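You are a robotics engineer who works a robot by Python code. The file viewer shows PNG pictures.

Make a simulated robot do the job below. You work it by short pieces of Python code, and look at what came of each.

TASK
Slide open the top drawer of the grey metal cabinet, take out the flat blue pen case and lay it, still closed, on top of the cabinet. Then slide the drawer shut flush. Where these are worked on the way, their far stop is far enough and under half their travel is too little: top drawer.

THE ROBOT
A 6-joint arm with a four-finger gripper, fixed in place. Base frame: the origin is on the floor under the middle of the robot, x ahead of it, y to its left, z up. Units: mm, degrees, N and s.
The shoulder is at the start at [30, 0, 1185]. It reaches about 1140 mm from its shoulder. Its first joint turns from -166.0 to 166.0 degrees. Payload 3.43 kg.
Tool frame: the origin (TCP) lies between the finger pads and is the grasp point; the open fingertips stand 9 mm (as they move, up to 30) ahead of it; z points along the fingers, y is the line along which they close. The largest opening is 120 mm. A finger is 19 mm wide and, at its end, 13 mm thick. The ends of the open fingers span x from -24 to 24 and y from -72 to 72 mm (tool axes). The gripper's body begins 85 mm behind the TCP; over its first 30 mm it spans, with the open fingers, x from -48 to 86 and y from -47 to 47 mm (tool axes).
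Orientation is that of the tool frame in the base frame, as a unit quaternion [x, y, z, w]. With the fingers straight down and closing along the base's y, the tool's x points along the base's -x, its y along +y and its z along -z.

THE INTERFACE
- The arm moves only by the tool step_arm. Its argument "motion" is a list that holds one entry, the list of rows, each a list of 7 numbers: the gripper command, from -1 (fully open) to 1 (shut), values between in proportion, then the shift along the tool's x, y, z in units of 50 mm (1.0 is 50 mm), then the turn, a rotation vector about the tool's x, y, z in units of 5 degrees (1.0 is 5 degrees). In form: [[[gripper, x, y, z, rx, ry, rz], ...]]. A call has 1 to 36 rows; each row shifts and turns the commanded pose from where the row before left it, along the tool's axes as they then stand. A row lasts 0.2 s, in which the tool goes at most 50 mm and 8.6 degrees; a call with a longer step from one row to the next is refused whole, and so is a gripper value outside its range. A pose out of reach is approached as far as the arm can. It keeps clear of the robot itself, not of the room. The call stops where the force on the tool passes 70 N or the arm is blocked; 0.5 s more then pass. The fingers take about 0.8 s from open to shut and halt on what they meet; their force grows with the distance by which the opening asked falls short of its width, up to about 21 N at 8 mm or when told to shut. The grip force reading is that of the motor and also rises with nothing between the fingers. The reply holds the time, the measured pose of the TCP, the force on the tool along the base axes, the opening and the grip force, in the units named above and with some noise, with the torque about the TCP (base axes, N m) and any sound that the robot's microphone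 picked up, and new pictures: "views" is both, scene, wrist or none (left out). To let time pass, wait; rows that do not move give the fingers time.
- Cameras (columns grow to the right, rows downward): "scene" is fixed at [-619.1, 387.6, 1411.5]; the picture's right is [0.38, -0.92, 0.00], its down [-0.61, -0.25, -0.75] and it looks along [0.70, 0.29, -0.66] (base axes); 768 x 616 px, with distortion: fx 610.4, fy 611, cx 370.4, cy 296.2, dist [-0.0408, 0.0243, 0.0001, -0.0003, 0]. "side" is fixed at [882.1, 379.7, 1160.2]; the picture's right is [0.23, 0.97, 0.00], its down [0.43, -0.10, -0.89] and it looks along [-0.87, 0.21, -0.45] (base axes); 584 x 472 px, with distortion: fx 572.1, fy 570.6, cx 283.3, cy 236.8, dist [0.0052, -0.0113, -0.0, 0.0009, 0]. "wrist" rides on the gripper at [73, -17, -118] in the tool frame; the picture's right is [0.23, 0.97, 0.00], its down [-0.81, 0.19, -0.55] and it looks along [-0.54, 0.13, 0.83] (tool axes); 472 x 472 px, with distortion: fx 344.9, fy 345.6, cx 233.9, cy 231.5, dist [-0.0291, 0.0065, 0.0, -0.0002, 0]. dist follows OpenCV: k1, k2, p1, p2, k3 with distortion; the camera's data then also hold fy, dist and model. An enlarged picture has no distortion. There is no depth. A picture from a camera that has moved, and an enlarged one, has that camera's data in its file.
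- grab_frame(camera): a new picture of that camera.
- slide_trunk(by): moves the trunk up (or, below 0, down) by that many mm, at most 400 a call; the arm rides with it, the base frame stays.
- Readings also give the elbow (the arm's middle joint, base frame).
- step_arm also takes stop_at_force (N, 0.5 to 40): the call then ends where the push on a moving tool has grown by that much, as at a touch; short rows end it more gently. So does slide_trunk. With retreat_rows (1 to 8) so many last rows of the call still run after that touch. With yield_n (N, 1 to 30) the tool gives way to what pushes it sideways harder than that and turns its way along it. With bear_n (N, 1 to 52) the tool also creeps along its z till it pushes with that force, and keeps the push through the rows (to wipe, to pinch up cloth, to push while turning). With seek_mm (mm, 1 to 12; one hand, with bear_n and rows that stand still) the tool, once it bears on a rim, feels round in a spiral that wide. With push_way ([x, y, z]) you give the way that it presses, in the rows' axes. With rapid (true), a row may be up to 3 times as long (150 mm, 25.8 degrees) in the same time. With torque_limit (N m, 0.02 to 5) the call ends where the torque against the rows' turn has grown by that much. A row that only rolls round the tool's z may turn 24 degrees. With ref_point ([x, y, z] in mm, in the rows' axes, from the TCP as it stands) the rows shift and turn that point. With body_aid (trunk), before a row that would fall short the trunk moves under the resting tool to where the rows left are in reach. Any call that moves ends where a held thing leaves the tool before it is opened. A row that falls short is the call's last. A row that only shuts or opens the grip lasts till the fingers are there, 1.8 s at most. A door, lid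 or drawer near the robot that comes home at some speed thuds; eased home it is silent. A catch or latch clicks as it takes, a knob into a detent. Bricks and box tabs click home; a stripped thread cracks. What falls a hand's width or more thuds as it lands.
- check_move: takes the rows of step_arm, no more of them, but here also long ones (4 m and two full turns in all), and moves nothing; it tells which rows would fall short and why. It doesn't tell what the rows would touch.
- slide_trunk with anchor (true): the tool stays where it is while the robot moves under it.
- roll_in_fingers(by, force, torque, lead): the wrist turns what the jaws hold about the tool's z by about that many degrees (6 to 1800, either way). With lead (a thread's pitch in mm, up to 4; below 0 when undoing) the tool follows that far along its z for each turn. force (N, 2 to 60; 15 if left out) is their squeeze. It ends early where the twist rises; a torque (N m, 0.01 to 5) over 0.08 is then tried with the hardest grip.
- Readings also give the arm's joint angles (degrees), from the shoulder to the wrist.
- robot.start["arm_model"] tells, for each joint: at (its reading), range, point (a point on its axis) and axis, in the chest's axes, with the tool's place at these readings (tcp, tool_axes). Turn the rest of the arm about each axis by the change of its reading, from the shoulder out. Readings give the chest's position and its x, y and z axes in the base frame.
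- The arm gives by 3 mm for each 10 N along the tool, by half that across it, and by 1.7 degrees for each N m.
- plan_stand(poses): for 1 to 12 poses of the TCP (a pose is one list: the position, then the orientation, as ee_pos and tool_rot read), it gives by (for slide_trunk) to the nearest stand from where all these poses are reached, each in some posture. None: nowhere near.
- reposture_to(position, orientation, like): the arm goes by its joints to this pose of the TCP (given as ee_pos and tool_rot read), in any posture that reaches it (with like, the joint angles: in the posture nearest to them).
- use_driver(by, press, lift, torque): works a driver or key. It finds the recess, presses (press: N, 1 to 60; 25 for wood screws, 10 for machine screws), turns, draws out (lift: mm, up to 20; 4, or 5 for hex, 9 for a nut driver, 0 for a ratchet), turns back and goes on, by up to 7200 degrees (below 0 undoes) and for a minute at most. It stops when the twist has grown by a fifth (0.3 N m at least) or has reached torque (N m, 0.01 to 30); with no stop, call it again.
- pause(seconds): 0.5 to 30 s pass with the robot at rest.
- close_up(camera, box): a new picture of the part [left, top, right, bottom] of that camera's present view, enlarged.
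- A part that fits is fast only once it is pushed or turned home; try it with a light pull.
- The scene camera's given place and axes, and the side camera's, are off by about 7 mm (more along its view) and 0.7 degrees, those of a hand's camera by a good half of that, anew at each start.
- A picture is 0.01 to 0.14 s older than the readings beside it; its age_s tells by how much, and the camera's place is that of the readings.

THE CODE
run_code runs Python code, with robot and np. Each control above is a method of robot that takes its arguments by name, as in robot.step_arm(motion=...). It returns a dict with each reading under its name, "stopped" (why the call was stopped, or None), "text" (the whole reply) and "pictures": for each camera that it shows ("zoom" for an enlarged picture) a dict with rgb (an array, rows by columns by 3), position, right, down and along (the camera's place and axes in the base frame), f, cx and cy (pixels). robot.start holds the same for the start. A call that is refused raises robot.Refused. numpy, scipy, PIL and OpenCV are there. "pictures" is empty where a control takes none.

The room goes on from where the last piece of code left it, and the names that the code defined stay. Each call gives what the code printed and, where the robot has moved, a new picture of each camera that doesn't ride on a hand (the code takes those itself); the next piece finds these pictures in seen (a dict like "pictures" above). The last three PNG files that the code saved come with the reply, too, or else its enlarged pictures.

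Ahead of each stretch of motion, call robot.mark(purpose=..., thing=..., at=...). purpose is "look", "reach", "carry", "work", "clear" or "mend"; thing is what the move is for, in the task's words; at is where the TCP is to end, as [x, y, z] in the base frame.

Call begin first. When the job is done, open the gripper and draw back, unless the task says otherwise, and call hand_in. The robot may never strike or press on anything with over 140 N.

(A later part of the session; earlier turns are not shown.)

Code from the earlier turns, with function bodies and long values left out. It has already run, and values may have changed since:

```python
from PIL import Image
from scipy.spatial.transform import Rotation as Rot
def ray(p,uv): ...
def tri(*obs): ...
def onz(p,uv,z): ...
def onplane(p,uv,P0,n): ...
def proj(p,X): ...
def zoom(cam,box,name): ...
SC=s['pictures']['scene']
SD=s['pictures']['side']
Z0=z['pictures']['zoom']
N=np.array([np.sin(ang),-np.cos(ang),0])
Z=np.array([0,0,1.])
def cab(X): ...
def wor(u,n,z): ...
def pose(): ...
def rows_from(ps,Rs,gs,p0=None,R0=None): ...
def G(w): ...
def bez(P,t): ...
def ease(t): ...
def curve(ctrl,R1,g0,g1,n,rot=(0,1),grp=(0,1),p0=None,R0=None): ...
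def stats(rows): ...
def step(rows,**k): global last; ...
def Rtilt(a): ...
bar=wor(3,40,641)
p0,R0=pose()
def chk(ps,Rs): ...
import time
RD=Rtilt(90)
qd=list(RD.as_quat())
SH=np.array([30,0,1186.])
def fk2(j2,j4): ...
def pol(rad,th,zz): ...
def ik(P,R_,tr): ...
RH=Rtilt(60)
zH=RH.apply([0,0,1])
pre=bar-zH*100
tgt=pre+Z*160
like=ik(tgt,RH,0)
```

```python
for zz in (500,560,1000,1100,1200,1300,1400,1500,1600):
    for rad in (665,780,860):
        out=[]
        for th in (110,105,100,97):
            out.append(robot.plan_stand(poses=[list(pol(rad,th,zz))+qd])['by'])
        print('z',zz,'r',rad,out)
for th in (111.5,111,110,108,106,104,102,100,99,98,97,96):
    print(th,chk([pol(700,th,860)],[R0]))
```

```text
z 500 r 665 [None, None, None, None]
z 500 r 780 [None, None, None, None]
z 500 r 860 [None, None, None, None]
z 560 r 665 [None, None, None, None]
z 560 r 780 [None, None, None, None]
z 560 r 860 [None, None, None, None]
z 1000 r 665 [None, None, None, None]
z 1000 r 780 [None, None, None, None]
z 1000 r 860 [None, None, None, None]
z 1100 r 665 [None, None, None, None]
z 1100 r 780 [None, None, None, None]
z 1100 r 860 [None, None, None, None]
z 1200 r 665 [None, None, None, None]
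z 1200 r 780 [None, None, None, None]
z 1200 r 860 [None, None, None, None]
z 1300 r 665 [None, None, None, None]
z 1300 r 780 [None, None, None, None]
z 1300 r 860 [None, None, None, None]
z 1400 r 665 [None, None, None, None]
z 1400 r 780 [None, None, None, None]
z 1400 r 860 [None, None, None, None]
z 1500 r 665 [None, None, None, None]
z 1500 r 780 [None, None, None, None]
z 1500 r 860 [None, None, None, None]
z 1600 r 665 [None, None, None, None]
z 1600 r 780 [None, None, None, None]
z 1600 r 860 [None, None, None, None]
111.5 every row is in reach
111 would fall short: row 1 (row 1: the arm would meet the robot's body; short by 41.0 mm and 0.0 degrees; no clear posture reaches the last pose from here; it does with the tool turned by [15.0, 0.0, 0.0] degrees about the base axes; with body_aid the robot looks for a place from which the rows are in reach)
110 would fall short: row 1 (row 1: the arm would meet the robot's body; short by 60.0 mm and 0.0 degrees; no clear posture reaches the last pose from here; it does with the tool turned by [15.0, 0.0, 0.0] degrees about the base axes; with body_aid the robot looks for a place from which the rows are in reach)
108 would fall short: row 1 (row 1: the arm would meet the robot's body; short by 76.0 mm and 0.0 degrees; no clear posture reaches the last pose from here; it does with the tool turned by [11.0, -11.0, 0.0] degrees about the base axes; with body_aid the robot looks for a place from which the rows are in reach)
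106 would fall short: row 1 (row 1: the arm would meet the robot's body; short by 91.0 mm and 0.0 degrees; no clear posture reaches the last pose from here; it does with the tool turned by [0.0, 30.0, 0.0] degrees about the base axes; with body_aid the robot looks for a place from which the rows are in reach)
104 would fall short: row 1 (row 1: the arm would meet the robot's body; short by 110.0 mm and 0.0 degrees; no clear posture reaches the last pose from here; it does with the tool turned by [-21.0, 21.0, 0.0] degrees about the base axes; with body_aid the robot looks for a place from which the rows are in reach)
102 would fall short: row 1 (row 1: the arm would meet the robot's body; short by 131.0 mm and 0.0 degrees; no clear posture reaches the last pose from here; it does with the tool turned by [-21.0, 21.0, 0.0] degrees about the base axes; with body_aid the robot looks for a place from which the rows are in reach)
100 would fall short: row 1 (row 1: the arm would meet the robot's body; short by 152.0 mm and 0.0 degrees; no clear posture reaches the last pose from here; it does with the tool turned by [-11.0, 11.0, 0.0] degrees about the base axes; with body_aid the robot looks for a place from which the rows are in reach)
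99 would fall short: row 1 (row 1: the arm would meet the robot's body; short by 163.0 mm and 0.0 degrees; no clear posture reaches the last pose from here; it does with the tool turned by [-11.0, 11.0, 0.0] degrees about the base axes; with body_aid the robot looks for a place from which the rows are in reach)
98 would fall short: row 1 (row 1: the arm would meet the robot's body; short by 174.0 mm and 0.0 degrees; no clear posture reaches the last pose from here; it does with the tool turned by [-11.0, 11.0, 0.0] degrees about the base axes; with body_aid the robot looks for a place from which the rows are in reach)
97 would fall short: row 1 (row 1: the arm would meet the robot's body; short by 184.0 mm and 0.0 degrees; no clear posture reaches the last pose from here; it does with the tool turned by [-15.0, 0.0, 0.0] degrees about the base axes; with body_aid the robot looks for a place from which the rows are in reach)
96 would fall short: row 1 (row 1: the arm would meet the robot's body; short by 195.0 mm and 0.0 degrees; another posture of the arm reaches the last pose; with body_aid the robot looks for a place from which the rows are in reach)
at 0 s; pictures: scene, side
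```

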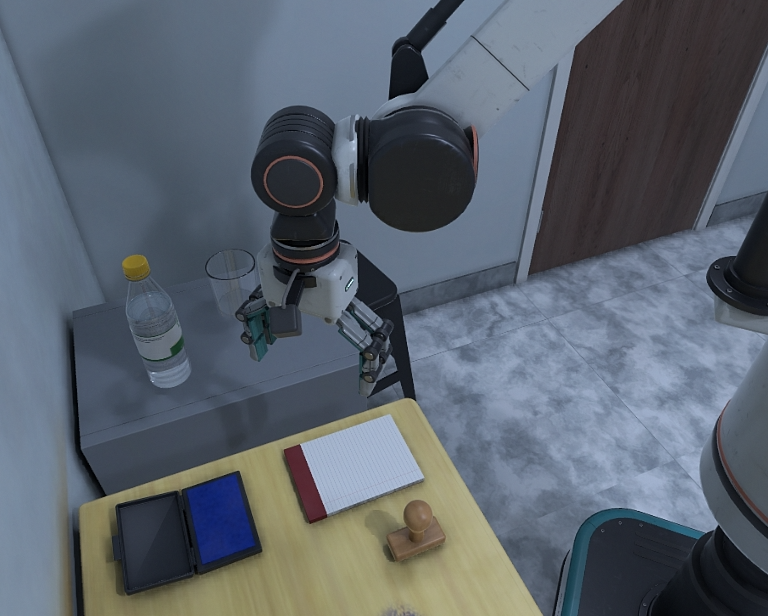

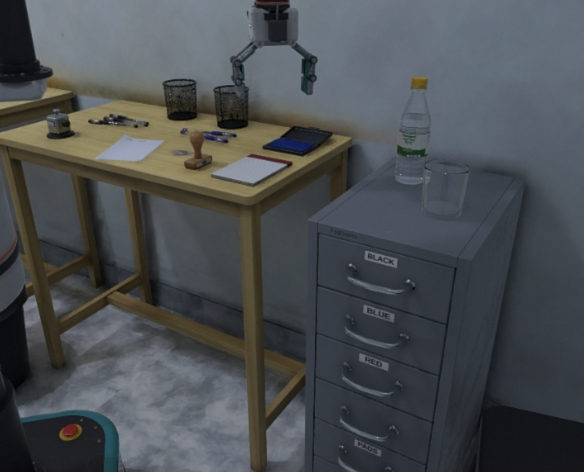

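```python
A=zoom('scene',[600,130,768,400],'a.png')
B=zoom('side',[0,0,140,130],'b.png')
Cc=zoom('side',[0,0,300,472],'c.png')
print(tri((SC,(745,285)),(SD,(15,75))))
for th in (20,40,60,70,80,90,95,115,120,130,140,150,160):
    out=[]
    for j2 in (-20,0,10,20,30,40,45,50):
        rad,zz=fk2(j2,j2+85)
        t=robot.plan_stand(poses=[list(pol(rad,th,zz))+qd])['by']
        out.append(t)
    print(th,out)
```

```text
(array([ -13. ,  205.8, 1001.5]), [3.3, 3.3])
20 [0.0, 0.0, 0.0, 0.0, 0.0, 0.0, 0.0, 0.0]
40 [0.0, 0.0, 0.0, 0.0, 0.0, 0.0, 0.0, 0.0]
60 [100.0, 0.0, 0.0, 0.0, 0.0, 0.0, 0.0, 0.0]
70 [200.0, 100.0, 0.0, 0.0, 0.0, 0.0, 0.0, 0.0]
80 [300.0, 200.0, 200.0, 300.0, 200.0, 0.0, 0.0, 0.0]
90 [None, None, None, 300.0, 200.0, 100.0, 0.0, 0.0]
95 [None, None, None, None, 300.0, 100.0, 100.0, 0.0]
115 [None, None, None, None, 200.0, 100.0, 0.0, 0.0]
120 [None, None, None, 300.0, 200.0, 100.0, 0.0, 0.0]
130 [0.0, 0.0, 0.0, 0.0, 0.0, 0.0, 0.0, 0.0]
140 [0.0, 0.0, 0.0, 0.0, 0.0, 0.0, 0.0, 0.0]
150 [0.0, 0.0, 0.0, 0.0, 0.0, 0.0, 0.0, 0.0]
160 [0.0, 0.0, 0.0, 0.0, 0.0, 0.0, 0.0, 0.0]
at 0 s; pictures: scene, side, a.png, b.png, c.png
```

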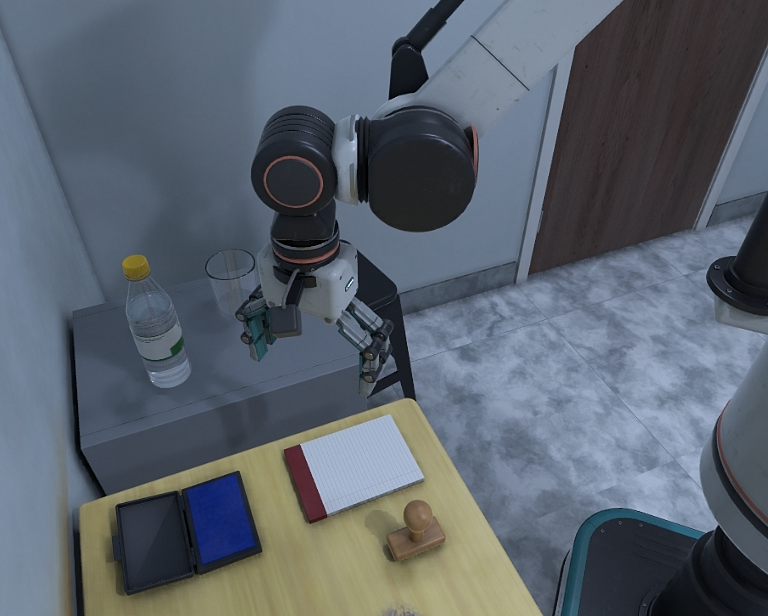

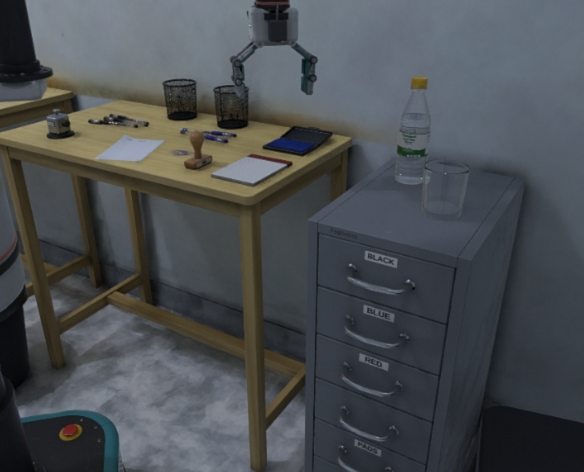

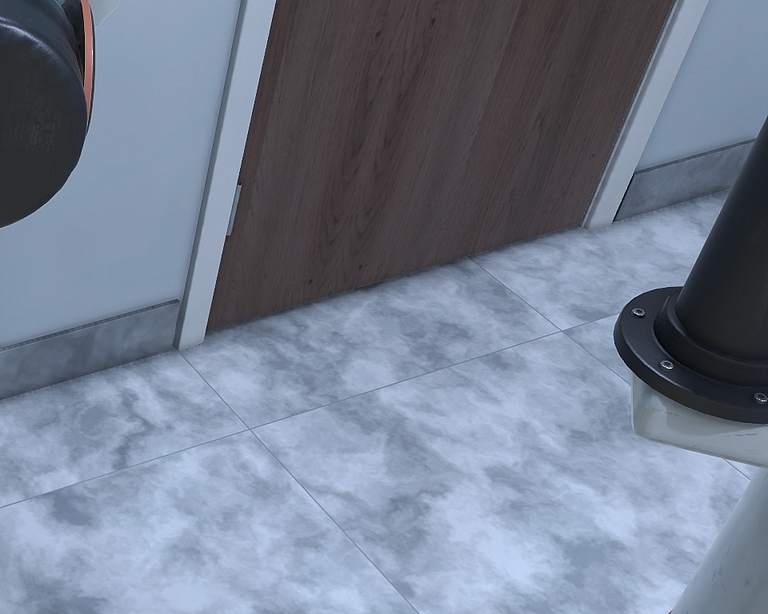

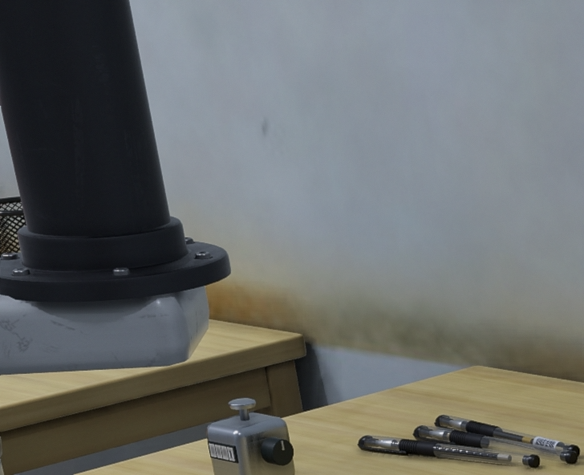

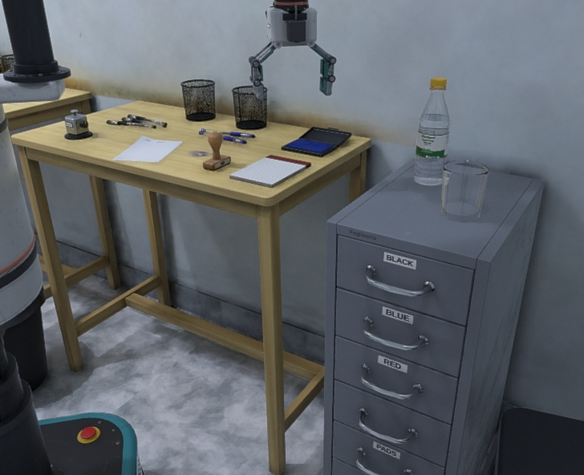

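```python
def fkq(th,j2,j4,tr=0):
    j2,j4=np.radians([j2,j4]);rad=415.5*np.sin(j2)+384*np.sin(j4)+100
    return pol(rad,th,1186+tr+415.5*np.cos(j2)+384*np.cos(j4)-245)
def Rdown(th,j7=0):
    return Rot.from_rotvec([0,0,th-j7],degrees=True)*Rot.from_quat([0,1,0,0])
def state(P,R_):
    t=chk([P],[R_])
    if 'every row' in t or 'another posture' in t: return '.'
    return '#'
t0=time.time()
J4s=list(range(30,131,10))
print('    ',J4s)
for j2 in range(-50,41,10):
    print(j2,' '.join(state(fkq(104,j2,j4),Rdown(104,60)) for j4 in J4s))
print(time.time()-t0)
```

```text
     [30, 40, 50, 60, 70, 80, 90, 100, 110, 120, 130]
-50 . . . # # # # # # # #
-40 . . # # # # # # # # #
-30 . # # # # # # # # # #
-20 # # # # # # # # # # #
-10 # # # # # # # # # # #
0 # # # # # # # # # # #
10 # # # # # # # # # # #
20 # # # # # # # # # # #
30 # # # # # # # # # # #
40 # # # # # # # # # # #
101.29505491256714
at 0 s; pictures: scene, side
```

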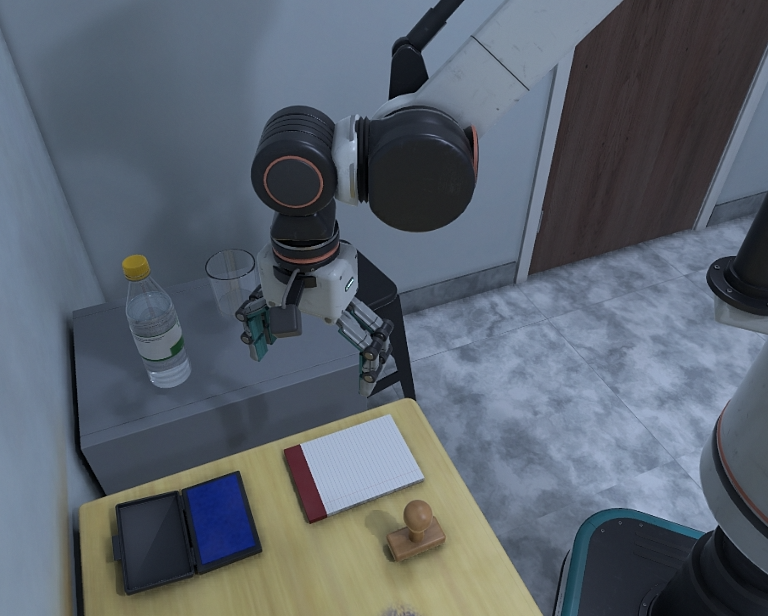

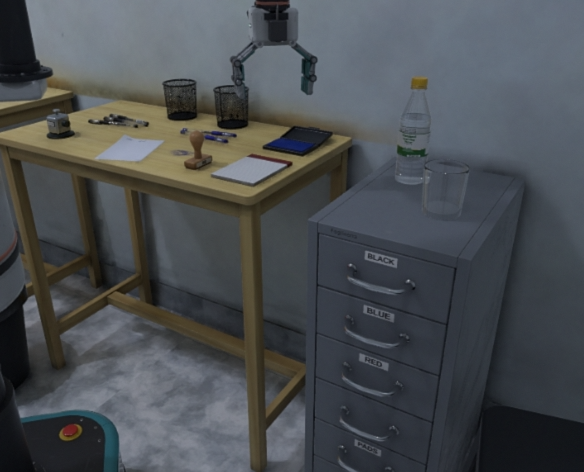

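```python
def fk(th,j2,j4,j5,j6,j7,tr=0):
    wc=fkq(th,j2,j4,tr)+Z*245
    t=np.radians(th);er=np.array([np.cos(t),np.sin(t),0]);et=np.array([-np.sin(t),np.cos(t),0])
    R_=Rot.from_rotvec(er*j5,degrees=True)*Rot.from_rotvec(et*(j6-90),degrees=True)*Rdown(th,j7)
    return wc+243*R_.apply([0,0,1]),R_
q0=np.array([111.7,49.9,139.1,-0.1,90.1,111.7])
print(fk(*q0)[0],fk(*q0)[1].as_quat())
def jpath(qs,ns):
    out=[]
    for a,b,n in zip(qs[:-1],qs[1:],ns):
        for i in range(1,n+1): out.append(np.array(a)+(np.array(b)-np.array(a))*i/n)
    return out
def chkq(Q):
    F=[fk(*q) for q in Q];return chk([f[0] for f in F],[f[1] for f in F])
t0=time.time()
for j6 in (20,):
  for j2,j4 in [(20,30),(10,30),(0,30),(0,45),(-10,30),(-10,45),(-20,30),(-20,45),(-30,30),(-30,45),(-40,30),(-40,45),(-50,30)]:
    Q=jpath([q0,[135,50,135,0,90,111],[135,j2,j4,0,j6,90],[55,j2,j4,0,j6,90]],[1,10,8])
    print(j2,j4,j6,fk(*Q[-1])[0].round(),chkq(Q)[:170])
print(time.time()-t0)
```

```text
[-216.90041154  621.58037606  920.38637623] [ 7.61543356e-07  9.99999238e-01 -4.88155965e-04  1.13348547e-03]
20 30 20 [ 410.  543. 1826.] would fall short: row 12, 13, 14, 15, 16, 17, 18, 19 (row 12: the arm would meet the robot's body; short by 12.0 mm and 1.0 degrees; another posture of the arm reaches th
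10 30 20 [ 370.  485. 1845.] would fall short: row 16, 17, 18 (row 16: the arm would meet the robot's body; short by 57.0 mm and 5.0 degrees; another posture of the arm reaches the last pose; with bo
0 30 20 [ 328.  426. 1851.] every row is in reach
0 45 20 [ 374.  491. 1790.] would fall short: row 15, 16, 17, 18, 19 (row 15: the arm would meet the robot's body; short by 104.0 mm and 10.0 degrees; another posture of the arm reaches the last pos
-10 30 20 [ 287.  367. 1845.] every row is in reach
-10 45 20 [ 333.  432. 1784.] every row is in reach
-20 30 20 [ 247.  310. 1826.] would fall short: row 12, 13, 14, 15, 16, 17, 18, 19 (row 12: the arm would meet the robot's body; short by 13.0 mm and 2.0 degrees; another posture of the arm reaches th
-20 45 20 [ 293.  375. 1765.] would fall short: row 12, 13, 14, 15, 16, 17, 18, 19 (row 12: the arm would meet the robot's body; short by 40.0 mm and 5.0 degrees; another posture of the arm reaches th
-30 30 20 [ 209.  256. 1795.] would fall short: row 12, 13, 14, 15, 16, 17, 18, 19 (row 12: the arm would meet the robot's body; short by 7.0 mm and 1.0 degrees; another posture of the arm reaches the
-30 45 20 [ 255.  321. 1734.] would fall short: row 12, 13, 14, 15, 16, 17, 18, 19 (row 12: the arm would meet the robot's body; short by 43.0 mm and 6.0 degrees; the last pose is in reach with the tr
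-40 30 20 [ 175.  207. 1754.] would fall short: row 13, 14, 15, 16, 17, 18, 19 (row 13: the arm would meet the robot's body; short by 43.0 mm and 10.0 degrees; another posture of the arm reaches the l
-40 45 20 [ 221.  273. 1693.] would fall short: row 12, 13, 14, 15, 16, 17, 18, 19 (row 12: the arm would meet the robot's body; short by 13.0 mm and 2.0 degrees; the last pose is in reach with the tr
-50 30 20 [ 146.  166. 1703.] would fall short: row 14, 15, 16, 17, 18, 19 (row 14: the arm would meet the robot's body; short by 37.0 mm and 10.0 degrees; another posture of the arm reaches the last 
14.493621110916138
at 0 s; pictures: scene, side
```

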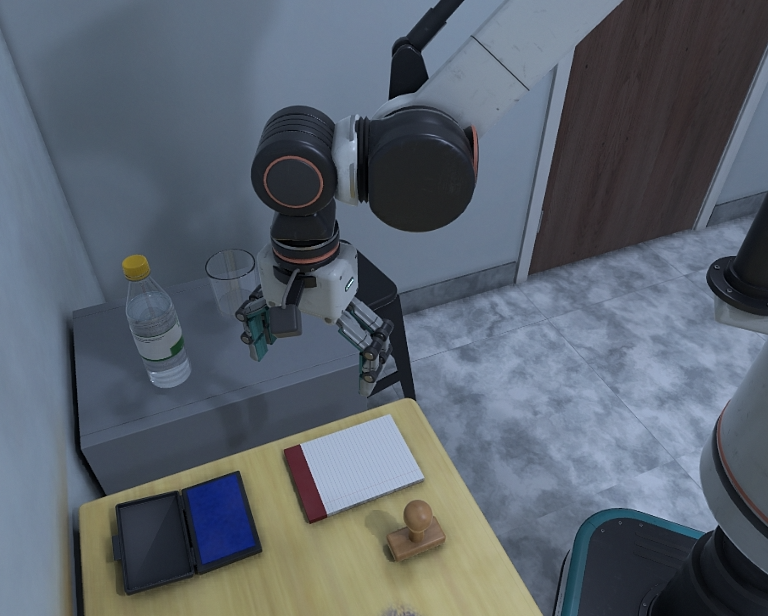

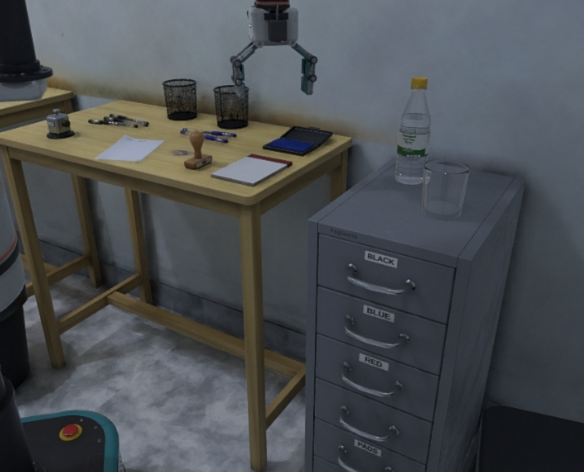

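```python
MAST=np.array([-20,205.])
def jcurve(ctrl,n,tr=0,e0=True,e1=True):
    T=np.linspace(0,1,300);Q=np.array([bez(ctrl,t) for t in T]);return jresample(Q,n,tr)
def jresample(Q,n,tr,ramp=3):
    F=[fk(*q,tr=tr) for q in Q]
    dl=[max(np.linalg.norm(b[0]-a[0])/50,np.degrees((a[1].inv()*b[1]).magnitude())/8.6) for a,b in zip(F[:-1],F[1:])]
    L=np.r_[0,np.cumsum(dl)];print('min rows',L[-1].round(1));L/=L[-1]
    v=np.array([min(1,(i+1)/(ramp+1),(n-i)/(ramp+1)) for i in range(n)]);E=np.cumsum(v)/v.sum()
    return [np.array([np.interp(e,L,Q[:,k]) for k in range(6)]) for e in E]
def elbow_d(q):
    e=pol(415.5*np.sin(np.radians(q[1])),q[0],0)[:2];return np.linalg.norm(e-MAST)
q1=np.array([144,12,132,0,90,130])
Q=jcurve([q0,[136,50,138,0,90,125],[146,42,138,0,90,132],q1],16)
F=[fk(*q) for q in Q]
for q,f in zip(Q,F): print(q.round(),f[0].round(),round(elbow_d(q)))
rows=rows_from([f[0] for f in F],[f[1] for f in F],[-1]*len(F));print(stats(rows))
print(robot.check_move(motion=[rows])['text'])
print('stamp',tri((SC,(417,512)),(SD,(197,137))),'cups',onz(SD,(232,124),750),onz(SD,(182,116),750))
```

```text
min rows 10.9
[113.  50. 139.  -0.  90. 112.] [-227.  618.  921.] 114
[114.  50. 139.  -0.  90. 113.] [-246.  610.  921.] 117
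[117.  50. 139.  -0.  90. 115.] [-274.  596.  922.] 122
[121.  49. 139.  -0.  90. 117.] [-311.  576.  924.] 129
[124.  49. 139.  -0.  90. 119.] [-345.  552.  928.] 137
[128.  48. 138.  -0.  90. 121.] [-377.  525.  934.] 145
[131.  47. 138.  -0.  90. 123.] [-405.  496.  942.] 152
[135.  45. 138.  -0.  90. 125.] [-428.  463.  953.] 156
[138.  42. 137.  -0.  90. 127.] [-444.  428.  969.] 157
[141.  38. 137.  -0.  90. 128.] [-449.  392.  991.] 154
[143.  33. 136.  -0.  90. 130.] [-442.  360. 1016.] 146
[144.  27. 135.  -0.  90. 130.] [-424.  332. 1041.] 139
[144.  21. 134.  -0.  90. 130.] [-398.  309. 1064.] 137
[144.  17. 133.  -0.  90. 130.] [-376.  293. 1080.] 143
[144.  14. 132.  -0.  90. 130.] [-360.  282. 1088.] 151
[144.  12. 132.   0.  90. 130.] [-352.  277. 1092.] 155
(np.float64(41.8), np.float64(1.6))
every row is in reach
stamp (array([-288.5,  473.5,  812.9]), [2.2, 2.2]) cups [-599.42406628  595.62454156  750.        ] [-713.71339014  473.23535721  750.        ]
at 0 s; pictures: scene, side
```

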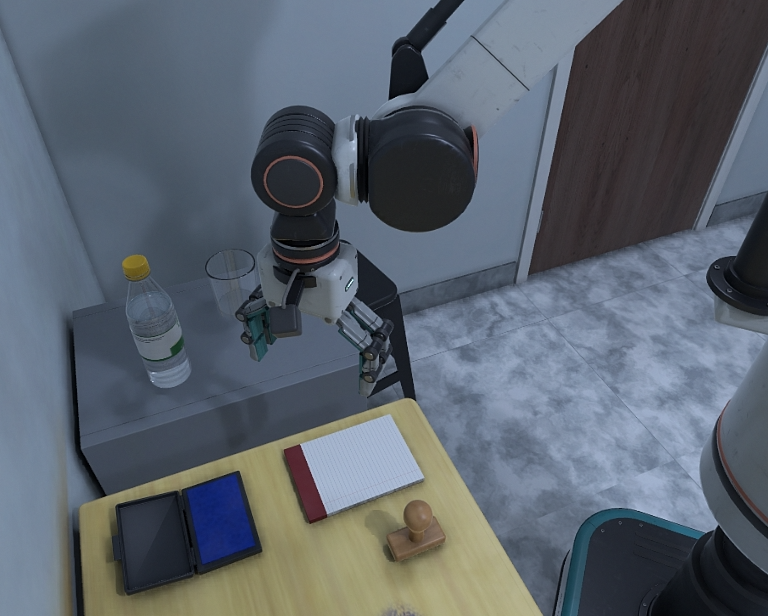

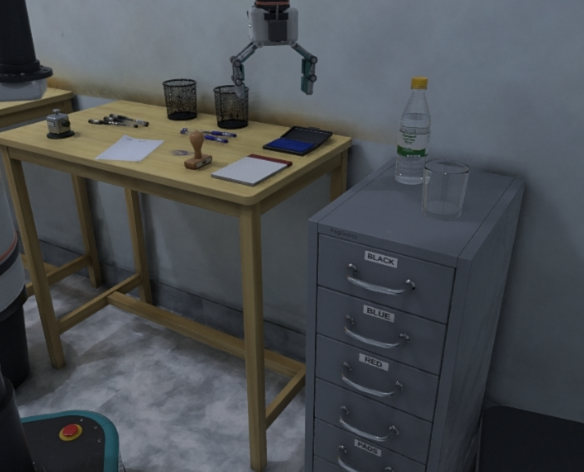

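```python
gs=list(np.linspace(-1,G(30),len(F)))
rows=rows_from([f[0] for f in F],[f[1] for f in F],gs)
robot.mark(purpose='reach',thing='top drawer handle (way round the robot\'s own mast)',at=[float(x) for x in (bar-zH*14)])
r=step(rows,views='wrist')
Image.fromarray(r['pictures']['wrist']['rgb']).save('w1.png');W1=r['pictures']['wrist']
```

```text
t: 4.3
ee_pos: [-350.0, 275.4, 1091.7]
tool_rot: [-0.123, 0.992, 0.001, 0.0]
ft_force: [-0.3, 0.4, -0.3]
torque: [-0.04, 0.0, -0.03]
grip_width: 29.8
gripper_force: 0.1
joint angles: [-144.2, 11.2, 0.0, 131.9, -0.1, 89.7, 130.1]
elbow: [-35.3, 47.0, 1592.5]
joints allow a turn about the tool's z of: [40.0, -300.0]
trunk travel left (down, up): [-172.0, 368.0]
chest position: [-1.3, 2.6, 1184.9]
chest axes: [[1.0, 0.0, 0.0011], [0.0, 1.0, -0.0017], [-0.0011, 0.0017, 1.0]]
cab [-630.8   39.7 1091.7] stopped None
at 4 s; pictures: scene, side, w1.png
```

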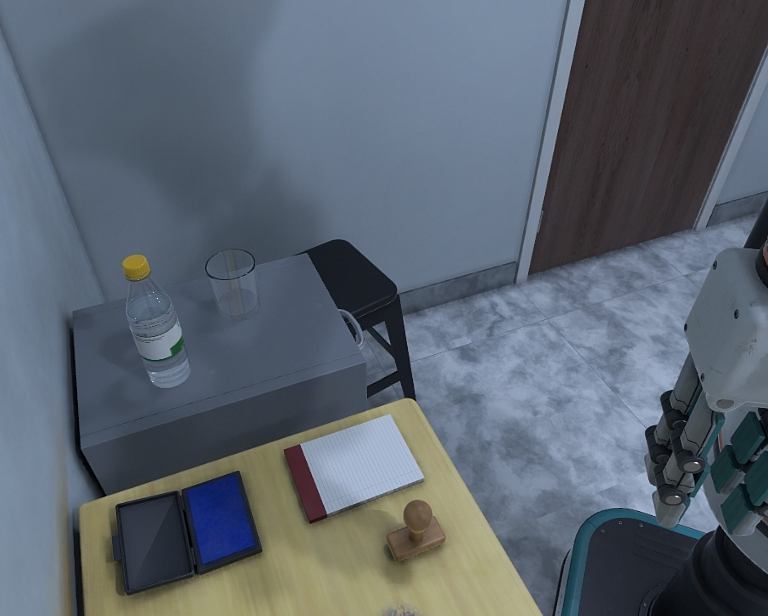

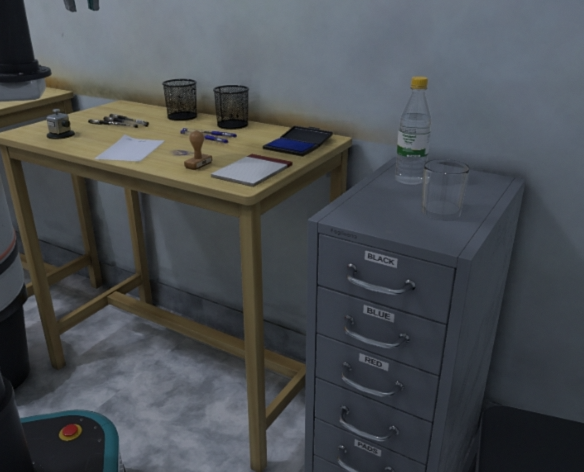

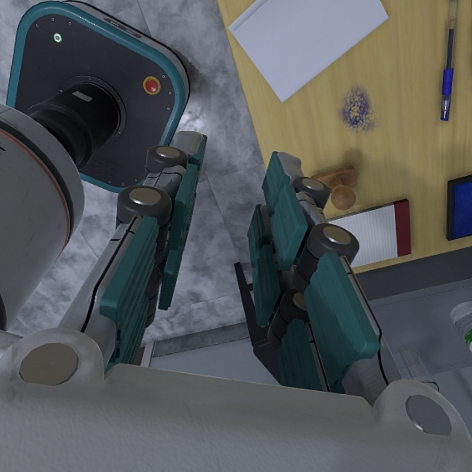

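```python
p0,R0=pose()
SH1=zoom('scene',[270,240,420,380],'a.png')
print([ (th,robot.plan_stand(poses=[list(pol(740,th,800))+qd])['by']) for th in (70,76,80,84,88,90,92,94,96,98,104,110,112,116,120,125)])
for j6 in (15,35):
  for j2,j4 in [(4,30),(0,30),(0,37),(-5,30),(-5,37),(-5,44),(-10,30),(-10,37),(-10,44),(-10,50),(-15,30),(-15,37),(-15,44)]:
    Q=jpath([q1,[140,j2,j4,0,j6,90],[40,j2,j4,0,j6,90]],[10,10])
    print(j2,j4,j6,chkq(Q)[:130])
```

```text
[(70, -100.0), (76, -100.0), (80, -100.0), (84, -100.0), (88, None), (90, None), (92, None), (94, None), (96, None), (98, None), (104, None), (110, None), (112, None), (116, None), (120, None), (125, -100.0)]
4 30 15 every row is in reach
0 30 15 every row is in reach
0 37 15 every row is in reach
-5 30 15 every row is in reach
-5 37 15 every row is in reach
-5 44 15 every row is in reach
-10 30 15 every row is in reach
-10 37 15 every row is in reach
-10 44 15 every row is in reach
-10 50 15 would fall short: row 12, 13, 14, 15, 16, 17, 18, 19, 20 (row 12: the arm would meet the robot's body; short by 34.0 mm and 4.0 de
-15 30 15 every row is in reach
-15 37 15 every row is in reach
-15 44 15 every row is in reach
4 30 35 every row is in reach
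0 30 35 every row is in reach
0 37 35 every row is in reach
-5 30 35 every row is in reach
-5 37 35 every row is in reach
-5 44 35 every row is in reach
-10 30 35 would fall short: row 12, 13, 14, 15, 16, 17, 18, 19, 20 (row 12: the arm would meet the robot's body; short by 44.0 mm and 6.0 de
-10 37 35 would fall short: row 12, 13, 14, 15, 16, 17, 18, 19, 20 (row 12: the arm would meet the robot's body; short by 47.0 mm and 6.0 de
-10 44 35 every row is in reach
-10 50 35 would fall short: row 12, 13, 14, 15, 16, 17, 18, 19, 20 (row 12: the arm would meet the robot's body; short by 47.0 mm and 5.0 de
-15 30 35 would fall short: row 12, 13, 14, 15, 16, 17, 18, 19, 20 (row 12: the arm would meet the robot's body; short by 46.0 mm and 7.0 de
-15 37 35 would fall short: row 12, 13, 14, 15, 16, 17, 18, 19, 20 (row 12: the arm would meet the robot's body; short by 68.0 mm and 9.0 de
-15 44 35 would fall short: row 12, 13, 14, 15, 16, 17, 18, 19, 20 (row 12: the arm would meet the robot's body; short by 59.0 mm and 7.0 de
at 4 s; pictures: scene, side, a.png
```

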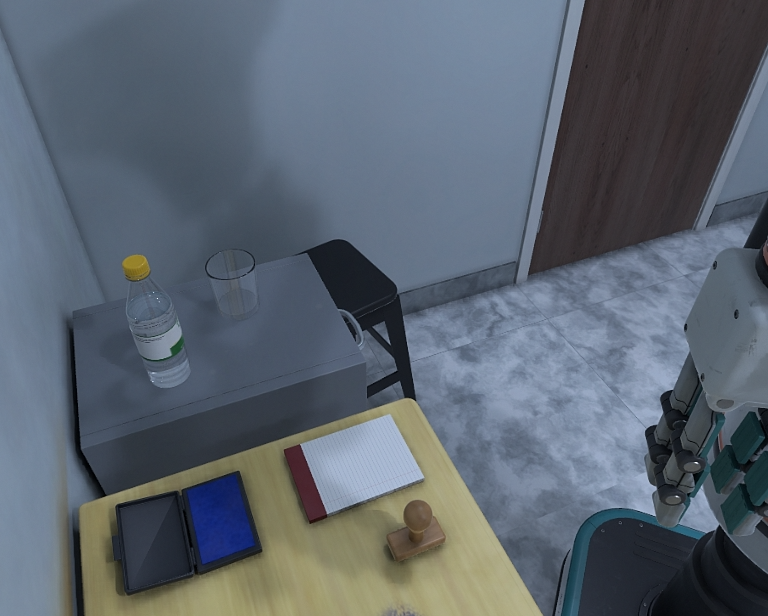

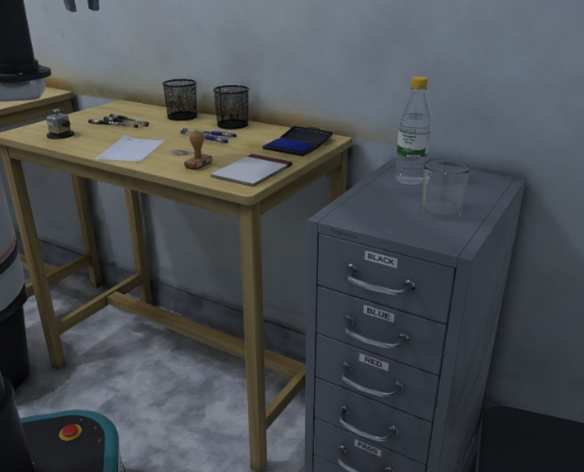

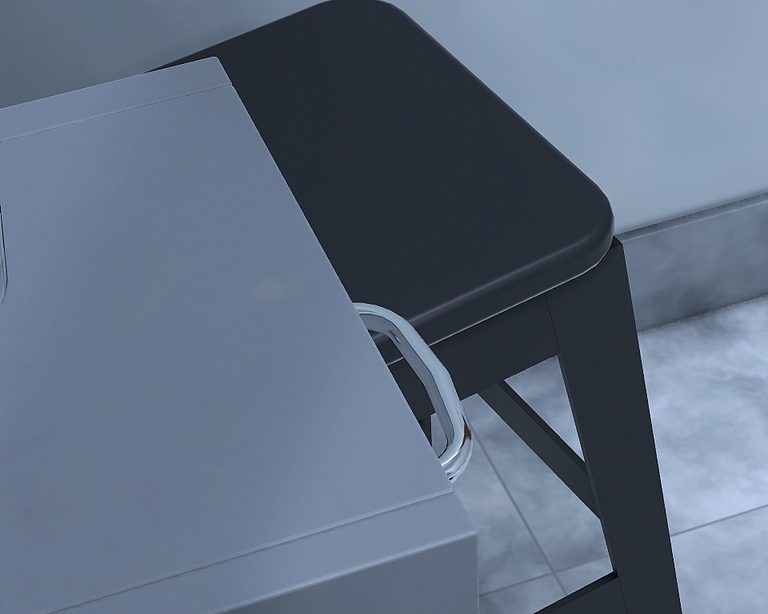

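```python
from scipy.interpolate import BSpline
def bspl(ctrl,m=600,k=3):
    c=np.array(ctrl,float);n=len(c);t=np.r_[np.zeros(k),np.linspace(0,1,n-k+1),np.ones(k)]
    return BSpline(t,c,k)(np.linspace(0,1,m))
def qof(P,R_,tr):
    j=ik(P,R_,tr);return np.array([-j[0],j[1],j[3],j[4],j[5],j[6]])
print('FR',cab(tri((Z0,(398,209)),(SH1,(217,57)))[0]),'FL',cab(tri((Z0,(89,132)),(SH1,(477,532)))[0]))
print('bar',[cab(onz(SH1,uv,641)) for uv in [(385,318),(410,345),(432,378),(450,412),(462,445)]])
TR=-165
pre=bar-zH*90
qa=qof(p0,R0,TR);qe=qof(pre,RH,TR);print(qa,qe,cab(pre))
ctrl=[qa,[145,-8,80,0,85,122],[145,-10,45,0,55,105],[140,-5,33,0,20,95],[115,-5,33,0,18,90],[85,-5,33,0,18,80],[52,-5,33,0,20,70],[45,-3,55,0,50,55],[46,8,105,5,75,35],[50,35,142,18,80,22],qe]
QQ=bspl(ctrl)
Qc=jresample(QQ,35,0,ramp=0)
for q in Qc:
    f=fk(*q,tr=TR);print(q.round(),f[0].round(),round(elbow_d(q)),round(np.linalg.norm(f[0]-SC['position'])))
print(chkq([qa]+Qc))
for dq in ([6,0,0,0,0,0],[-6,0,0,0,0,0],[0,4,0,0,0,0],[0,-4,0,0,0,0],[0,0,6,0,0,0],[0,0,0,0,10,0]):
    print(dq,chkq([qa+dq]+[q+dq for q in Qc])[:200])
```

```text
FR [151.7   8.2 721.9] FL [-144.6    7.1  720.7]
bar [array([ 50.8,  46. , 641. ]), array([ 31.1,  49.8, 641. ]), array([  8.9,  51. , 641. ]), array([-12.5,  50.5, 641. ]), array([-32.,  48., 641.])]
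[ 1.441e+02 -2.000e-01  1.054e+02 -1.000e-01  8.990e+01  1.300e+02] [ 72.9  54.8 149.6  27.   76.5  24.6] [  3.   85.  718.9]
min rows 49.0
[144.  -3.  95.  -0.  87. 126.] [-353.  274. 1161.] 229 382
[145.  -6.  84.  -0.  83. 123.] [-355.  273. 1231.] 243 340
[145.  -7.  74.  -0.  77. 118.] [-354.  271. 1301.] 253 310
[145.  -8.  64.  -0.  70. 114.] [-353.  271. 1371.] 260 293
[144.  -9.  55.  -0.  60. 109.] [-353.  274. 1441.] 262 291
[144.  -8.  47.   0.  50. 105.] [-353.  282. 1511.] 260 303
[142.  -7.  40.   0.  38. 100.] [-351.  299. 1577.] 255 327
[138.  -6.  36.   0.  27.  96.] [-338.  332. 1636.] 249 364
[131.  -5.  34.   0.  21.  94.] [-298.  379. 1667.] 246 411
[123.  -5.  33.   0.  19.  91.] [-244.  422. 1678.] 246 462
[115.  -5.  33.   0.  18.  89.] [-183.  456. 1680.] 247 517
[107.  -5.  33.   0.  18.  87.] [-118.  482. 1681.] 247 577
[99. -5. 33.  0. 18. 85.] [ -50.  498. 1682.] 247 640
[91. -5. 33.  0. 18. 82.] [  20.  504. 1681.] 246 703
[83. -5. 33.  0. 18. 80.] [  90.  500. 1680.] 245 766
[75. -5. 33.  0. 19. 77.] [ 158.  487. 1678.] 243 828
[67. -5. 34.  0. 20. 74.] [ 225.  466. 1672.] 241 887
[60. -5. 35.  0. 23. 71.] [ 288.  441. 1656.] 237 941
[53. -4. 39.  0. 28. 67.] [ 344.  420. 1620.] 233 986
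[49. -4. 45.  0. 36. 62.] [ 385.  411. 1565.] 228 1016
[47. -3. 53.  0. 43. 58.] [ 412.  414. 1500.] 222 1036
[46. -1. 61.  1. 50. 53.] [ 431.  423. 1434.] 216 1051
[46.  1. 70.  2. 56. 49.] [ 444.  435. 1366.] 209 1065
[46.  3. 79.  3. 61. 46.] [ 452.  447. 1298.] 201 1078
[46.  6. 88.  4. 65. 42.] [ 454.  460. 1229.] 193 1091
[46.  9. 97.  5. 69. 39.] [ 451.  472. 1160.] 185 1103
[ 47.  13. 106.   7.  72.  35.] [ 444.  485. 1092.] 178 1114
[ 48.  18. 115.  10.  75.  32.] [ 432.  499. 1024.] 175 1126
[ 49.  23. 124.  12.  76.  29.] [412. 518. 960.] 177 1133
[ 52.  29. 131.  15.  78.  27.] [383. 544. 902.] 182 1135
[ 55.  35. 137.  18.  78.  25.] [344. 575. 853.] 188 1129
[ 59.  41. 142.  21.  78.  24.] [298. 608. 812.] 192 1118
[ 63.  46. 145.  23.  78.  24.] [246. 639. 777.] 193 1102
[ 68.  50. 148.  25.  77.  24.] [190. 668. 746.] 193 1085
[ 73.  55. 150.  27.  76.  25.] [131. 692. 719.] 192 1065
every row is in reach
[6, 0, 0, 0, 0, 0] every row is in reach
[-6, 0, 0, 0, 0, 0] every row is in reach
[0, 4, 0, 0, 0, 0] every row is in reach
[0, -4, 0, 0, 0, 0] every row is in reach
[0, 0, 6, 0, 0, 0] every row is in reach
[0, 0, 0, 0, 10, 0] every row is in reach
at 4 s; pictures: scene, side
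```

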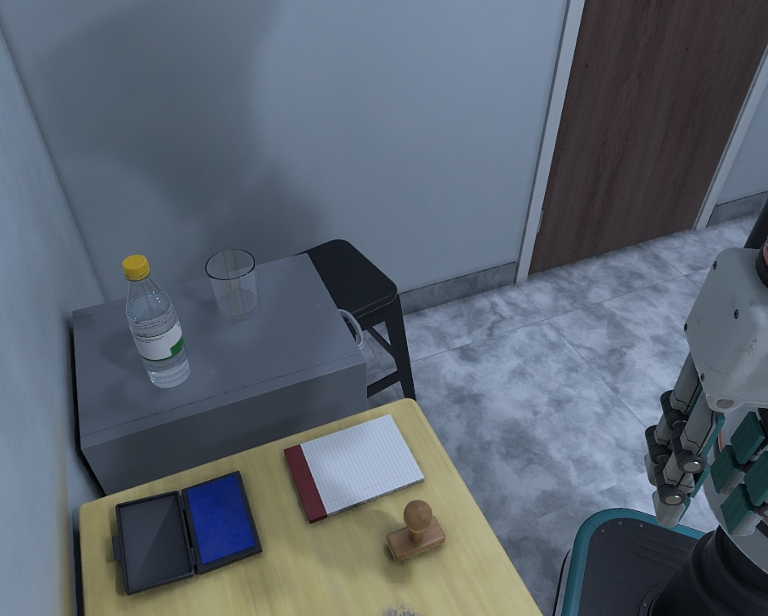

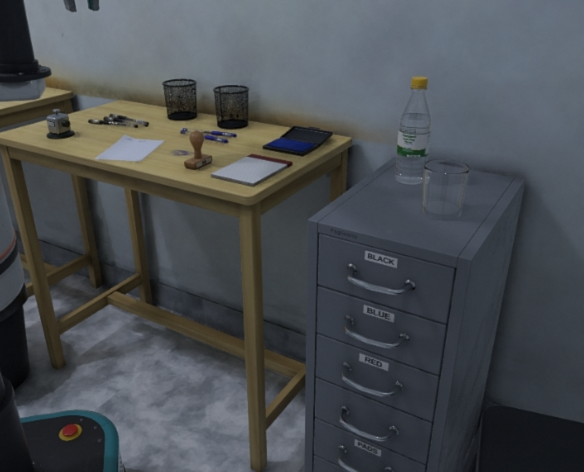

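```python
robot.mark(purpose='reach',thing='top drawer handle (way round the robot\'s own mast)',at=[float(x) for x in (bar-zH*14)])
r=robot.slide_trunk(by=TR,anchor=True);last=r;print(r['text'])
TR=r['chest position'][2]-1185.5;print(TR)
if r['stopped'] is None and TR<-150:
    p0,R0=pose();ctrl[0]=qof(p0,R0,TR);ctrl[-1]=qof(pre,RH,TR)
    QQ=bspl(ctrl);k=int(np.argmax(QQ[:,0]<52))
    Q=jresample(QQ[:k+1],34,TR);F=[fk(*q,tr=TR) for q in Q]
    rows=rows_from([f[0] for f in F],[f[1] for f in F],[G(30)]*len(F));print(stats(rows))
    t=robot.check_move(motion=[rows])['text'];print(t)
    if 'every row' in t: r=step(rows)
```

```text
t: 7.4
ee_pos: [-351.1, 274.5, 1092.1]
tool_rot: [-0.123, 0.992, 0.001, 0.0]
ft_force: [0.3, -0.4, -0.6]
torque: [-0.03, 0.03, 0.02]
grip_width: 29.8
gripper_force: 0.2
joint angles: [-144.1, -0.6, 0.0, 104.8, -0.1, 89.8, 130.1]
elbow: [33.6, -1.7, 1437.2]
trunk travel left (down, up): [-7.0, 533.0]
chest position: [-0.8, 1.7, 1019.3]
chest axes: [[1.0, 0.0, 0.0009], [0.0, 1.0, -0.0016], [-0.0009, 0.0016, 1.0]]
-166.20000000000005
min rows 26.9
(np.float64(43.4), np.float64(7.5))
every row is in reach
t: 14.6
ee_pos: [360.4, 415.1, 1606.4]
tool_rot: [0.107, 0.859, 0.429, 0.259]
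ft_force: [-0.6, -0.8, -0.1]
torque: [0.03, 0.02, -0.03]
grip_width: 29.8
gripper_force: 0.1
joint angles: [-51.3, -4.3, 0.0, 40.0, 1.1, 29.7, 64.7]
elbow: [9.1, -25.3, 1435.7]
joints allow a turn about the tool's z of: [100.0, -230.0]
trunk travel left (down, up): [-7.0, 533.0]
chest position: [0.7, 2.0, 1018.8]
chest axes: [[1.0, 0.0, -0.0011], [0.0, 1.0, -0.0015], [0.0011, 0.0015, 1.0]]
cab [ -29.7  443.2 1606.4] stopped None
at 15 s; pictures: scene, side
```

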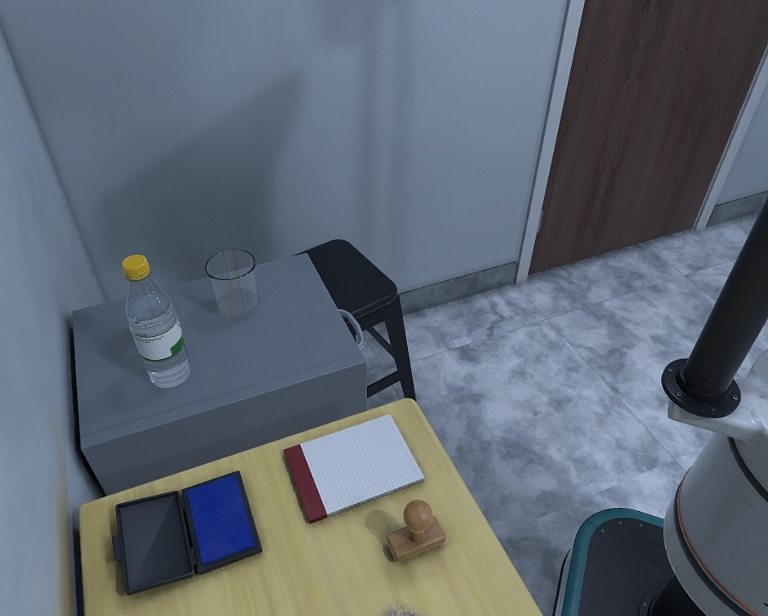

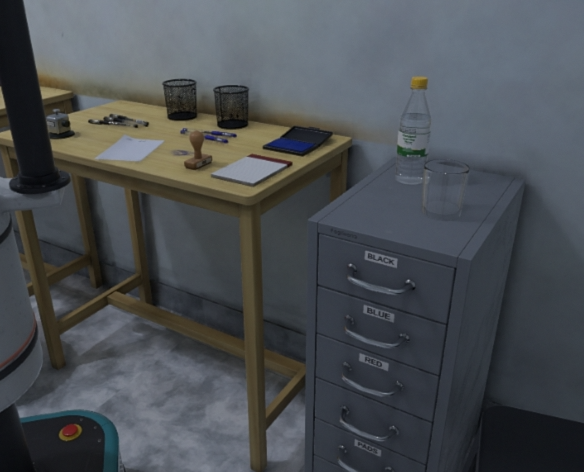

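```python
bar=wor(4,44,642);pre=bar-zH*88
ctrl[-1]=qof(pre,RH,TR);QQ=bspl(ctrl)
Q=jresample(QQ[k:],31,TR,ramp=4);F=[fk(*q,tr=TR) for q in Q];F[-1]=(pre,RH)
rows=rows_from([f[0] for f in F],[f[1] for f in F],[G(30)]*len(F));print(stats(rows),np.round(rows[-2:],2))
t=robot.check_move(motion=[rows])['text'];print(t)
if 'every row' in t:
    robot.mark(purpose='reach',thing='top drawer handle',at=[float(x) for x in (bar-zH*14)])
    r=step(rows,views='wrist');W2=r['pictures']['wrist']
    Image.fromarray(W2['rgb']).resize((944,944),Image.LANCZOS).save('w2.png')
    S2=zoom('side',[320,170,480,320],'a.png');C2=zoom('scene',[300,220,460,370],'b.png')
```

```text
min rows 22.0
(np.float64(40.7), np.float64(4.9)) [[ 0.5   0.13  0.18  0.24 -0.1   0.12 -0.15]
 [ 0.5   0.08  0.09  0.12 -0.05  0.06 -0.08]]
every row is in reach
t: 22.0
ee_pos: [134.7, 690.7, 717.7]
tool_rot: [-0.37, 0.893, 0.237, -0.099]
ft_force: [-0.1, -1.3, 0.1]
torque: [0.04, 0.04, -0.02]
grip_width: 29.8
gripper_force: 0.1
joint angles: [-72.6, 54.2, 0.0, 149.9, 26.9, 76.6, 24.4]
elbow: [131.2, 321.3, 1261.9]
joints allow a turn about the tool's z of: [140.0, -190.0]
trunk travel left (down, up): [-7.0, 533.0]
chest position: [1.0, 3.7, 1018.8]
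chest axes: [[1.0, 0.0, -0.0013], [0.0, 1.0, -0.0039], [0.0013, 0.0039, 1.0]]
cab [  5.6  88.7 717.7] stopped None
at 22 s; pictures: scene, side, w2.png, a.png, b.png
```

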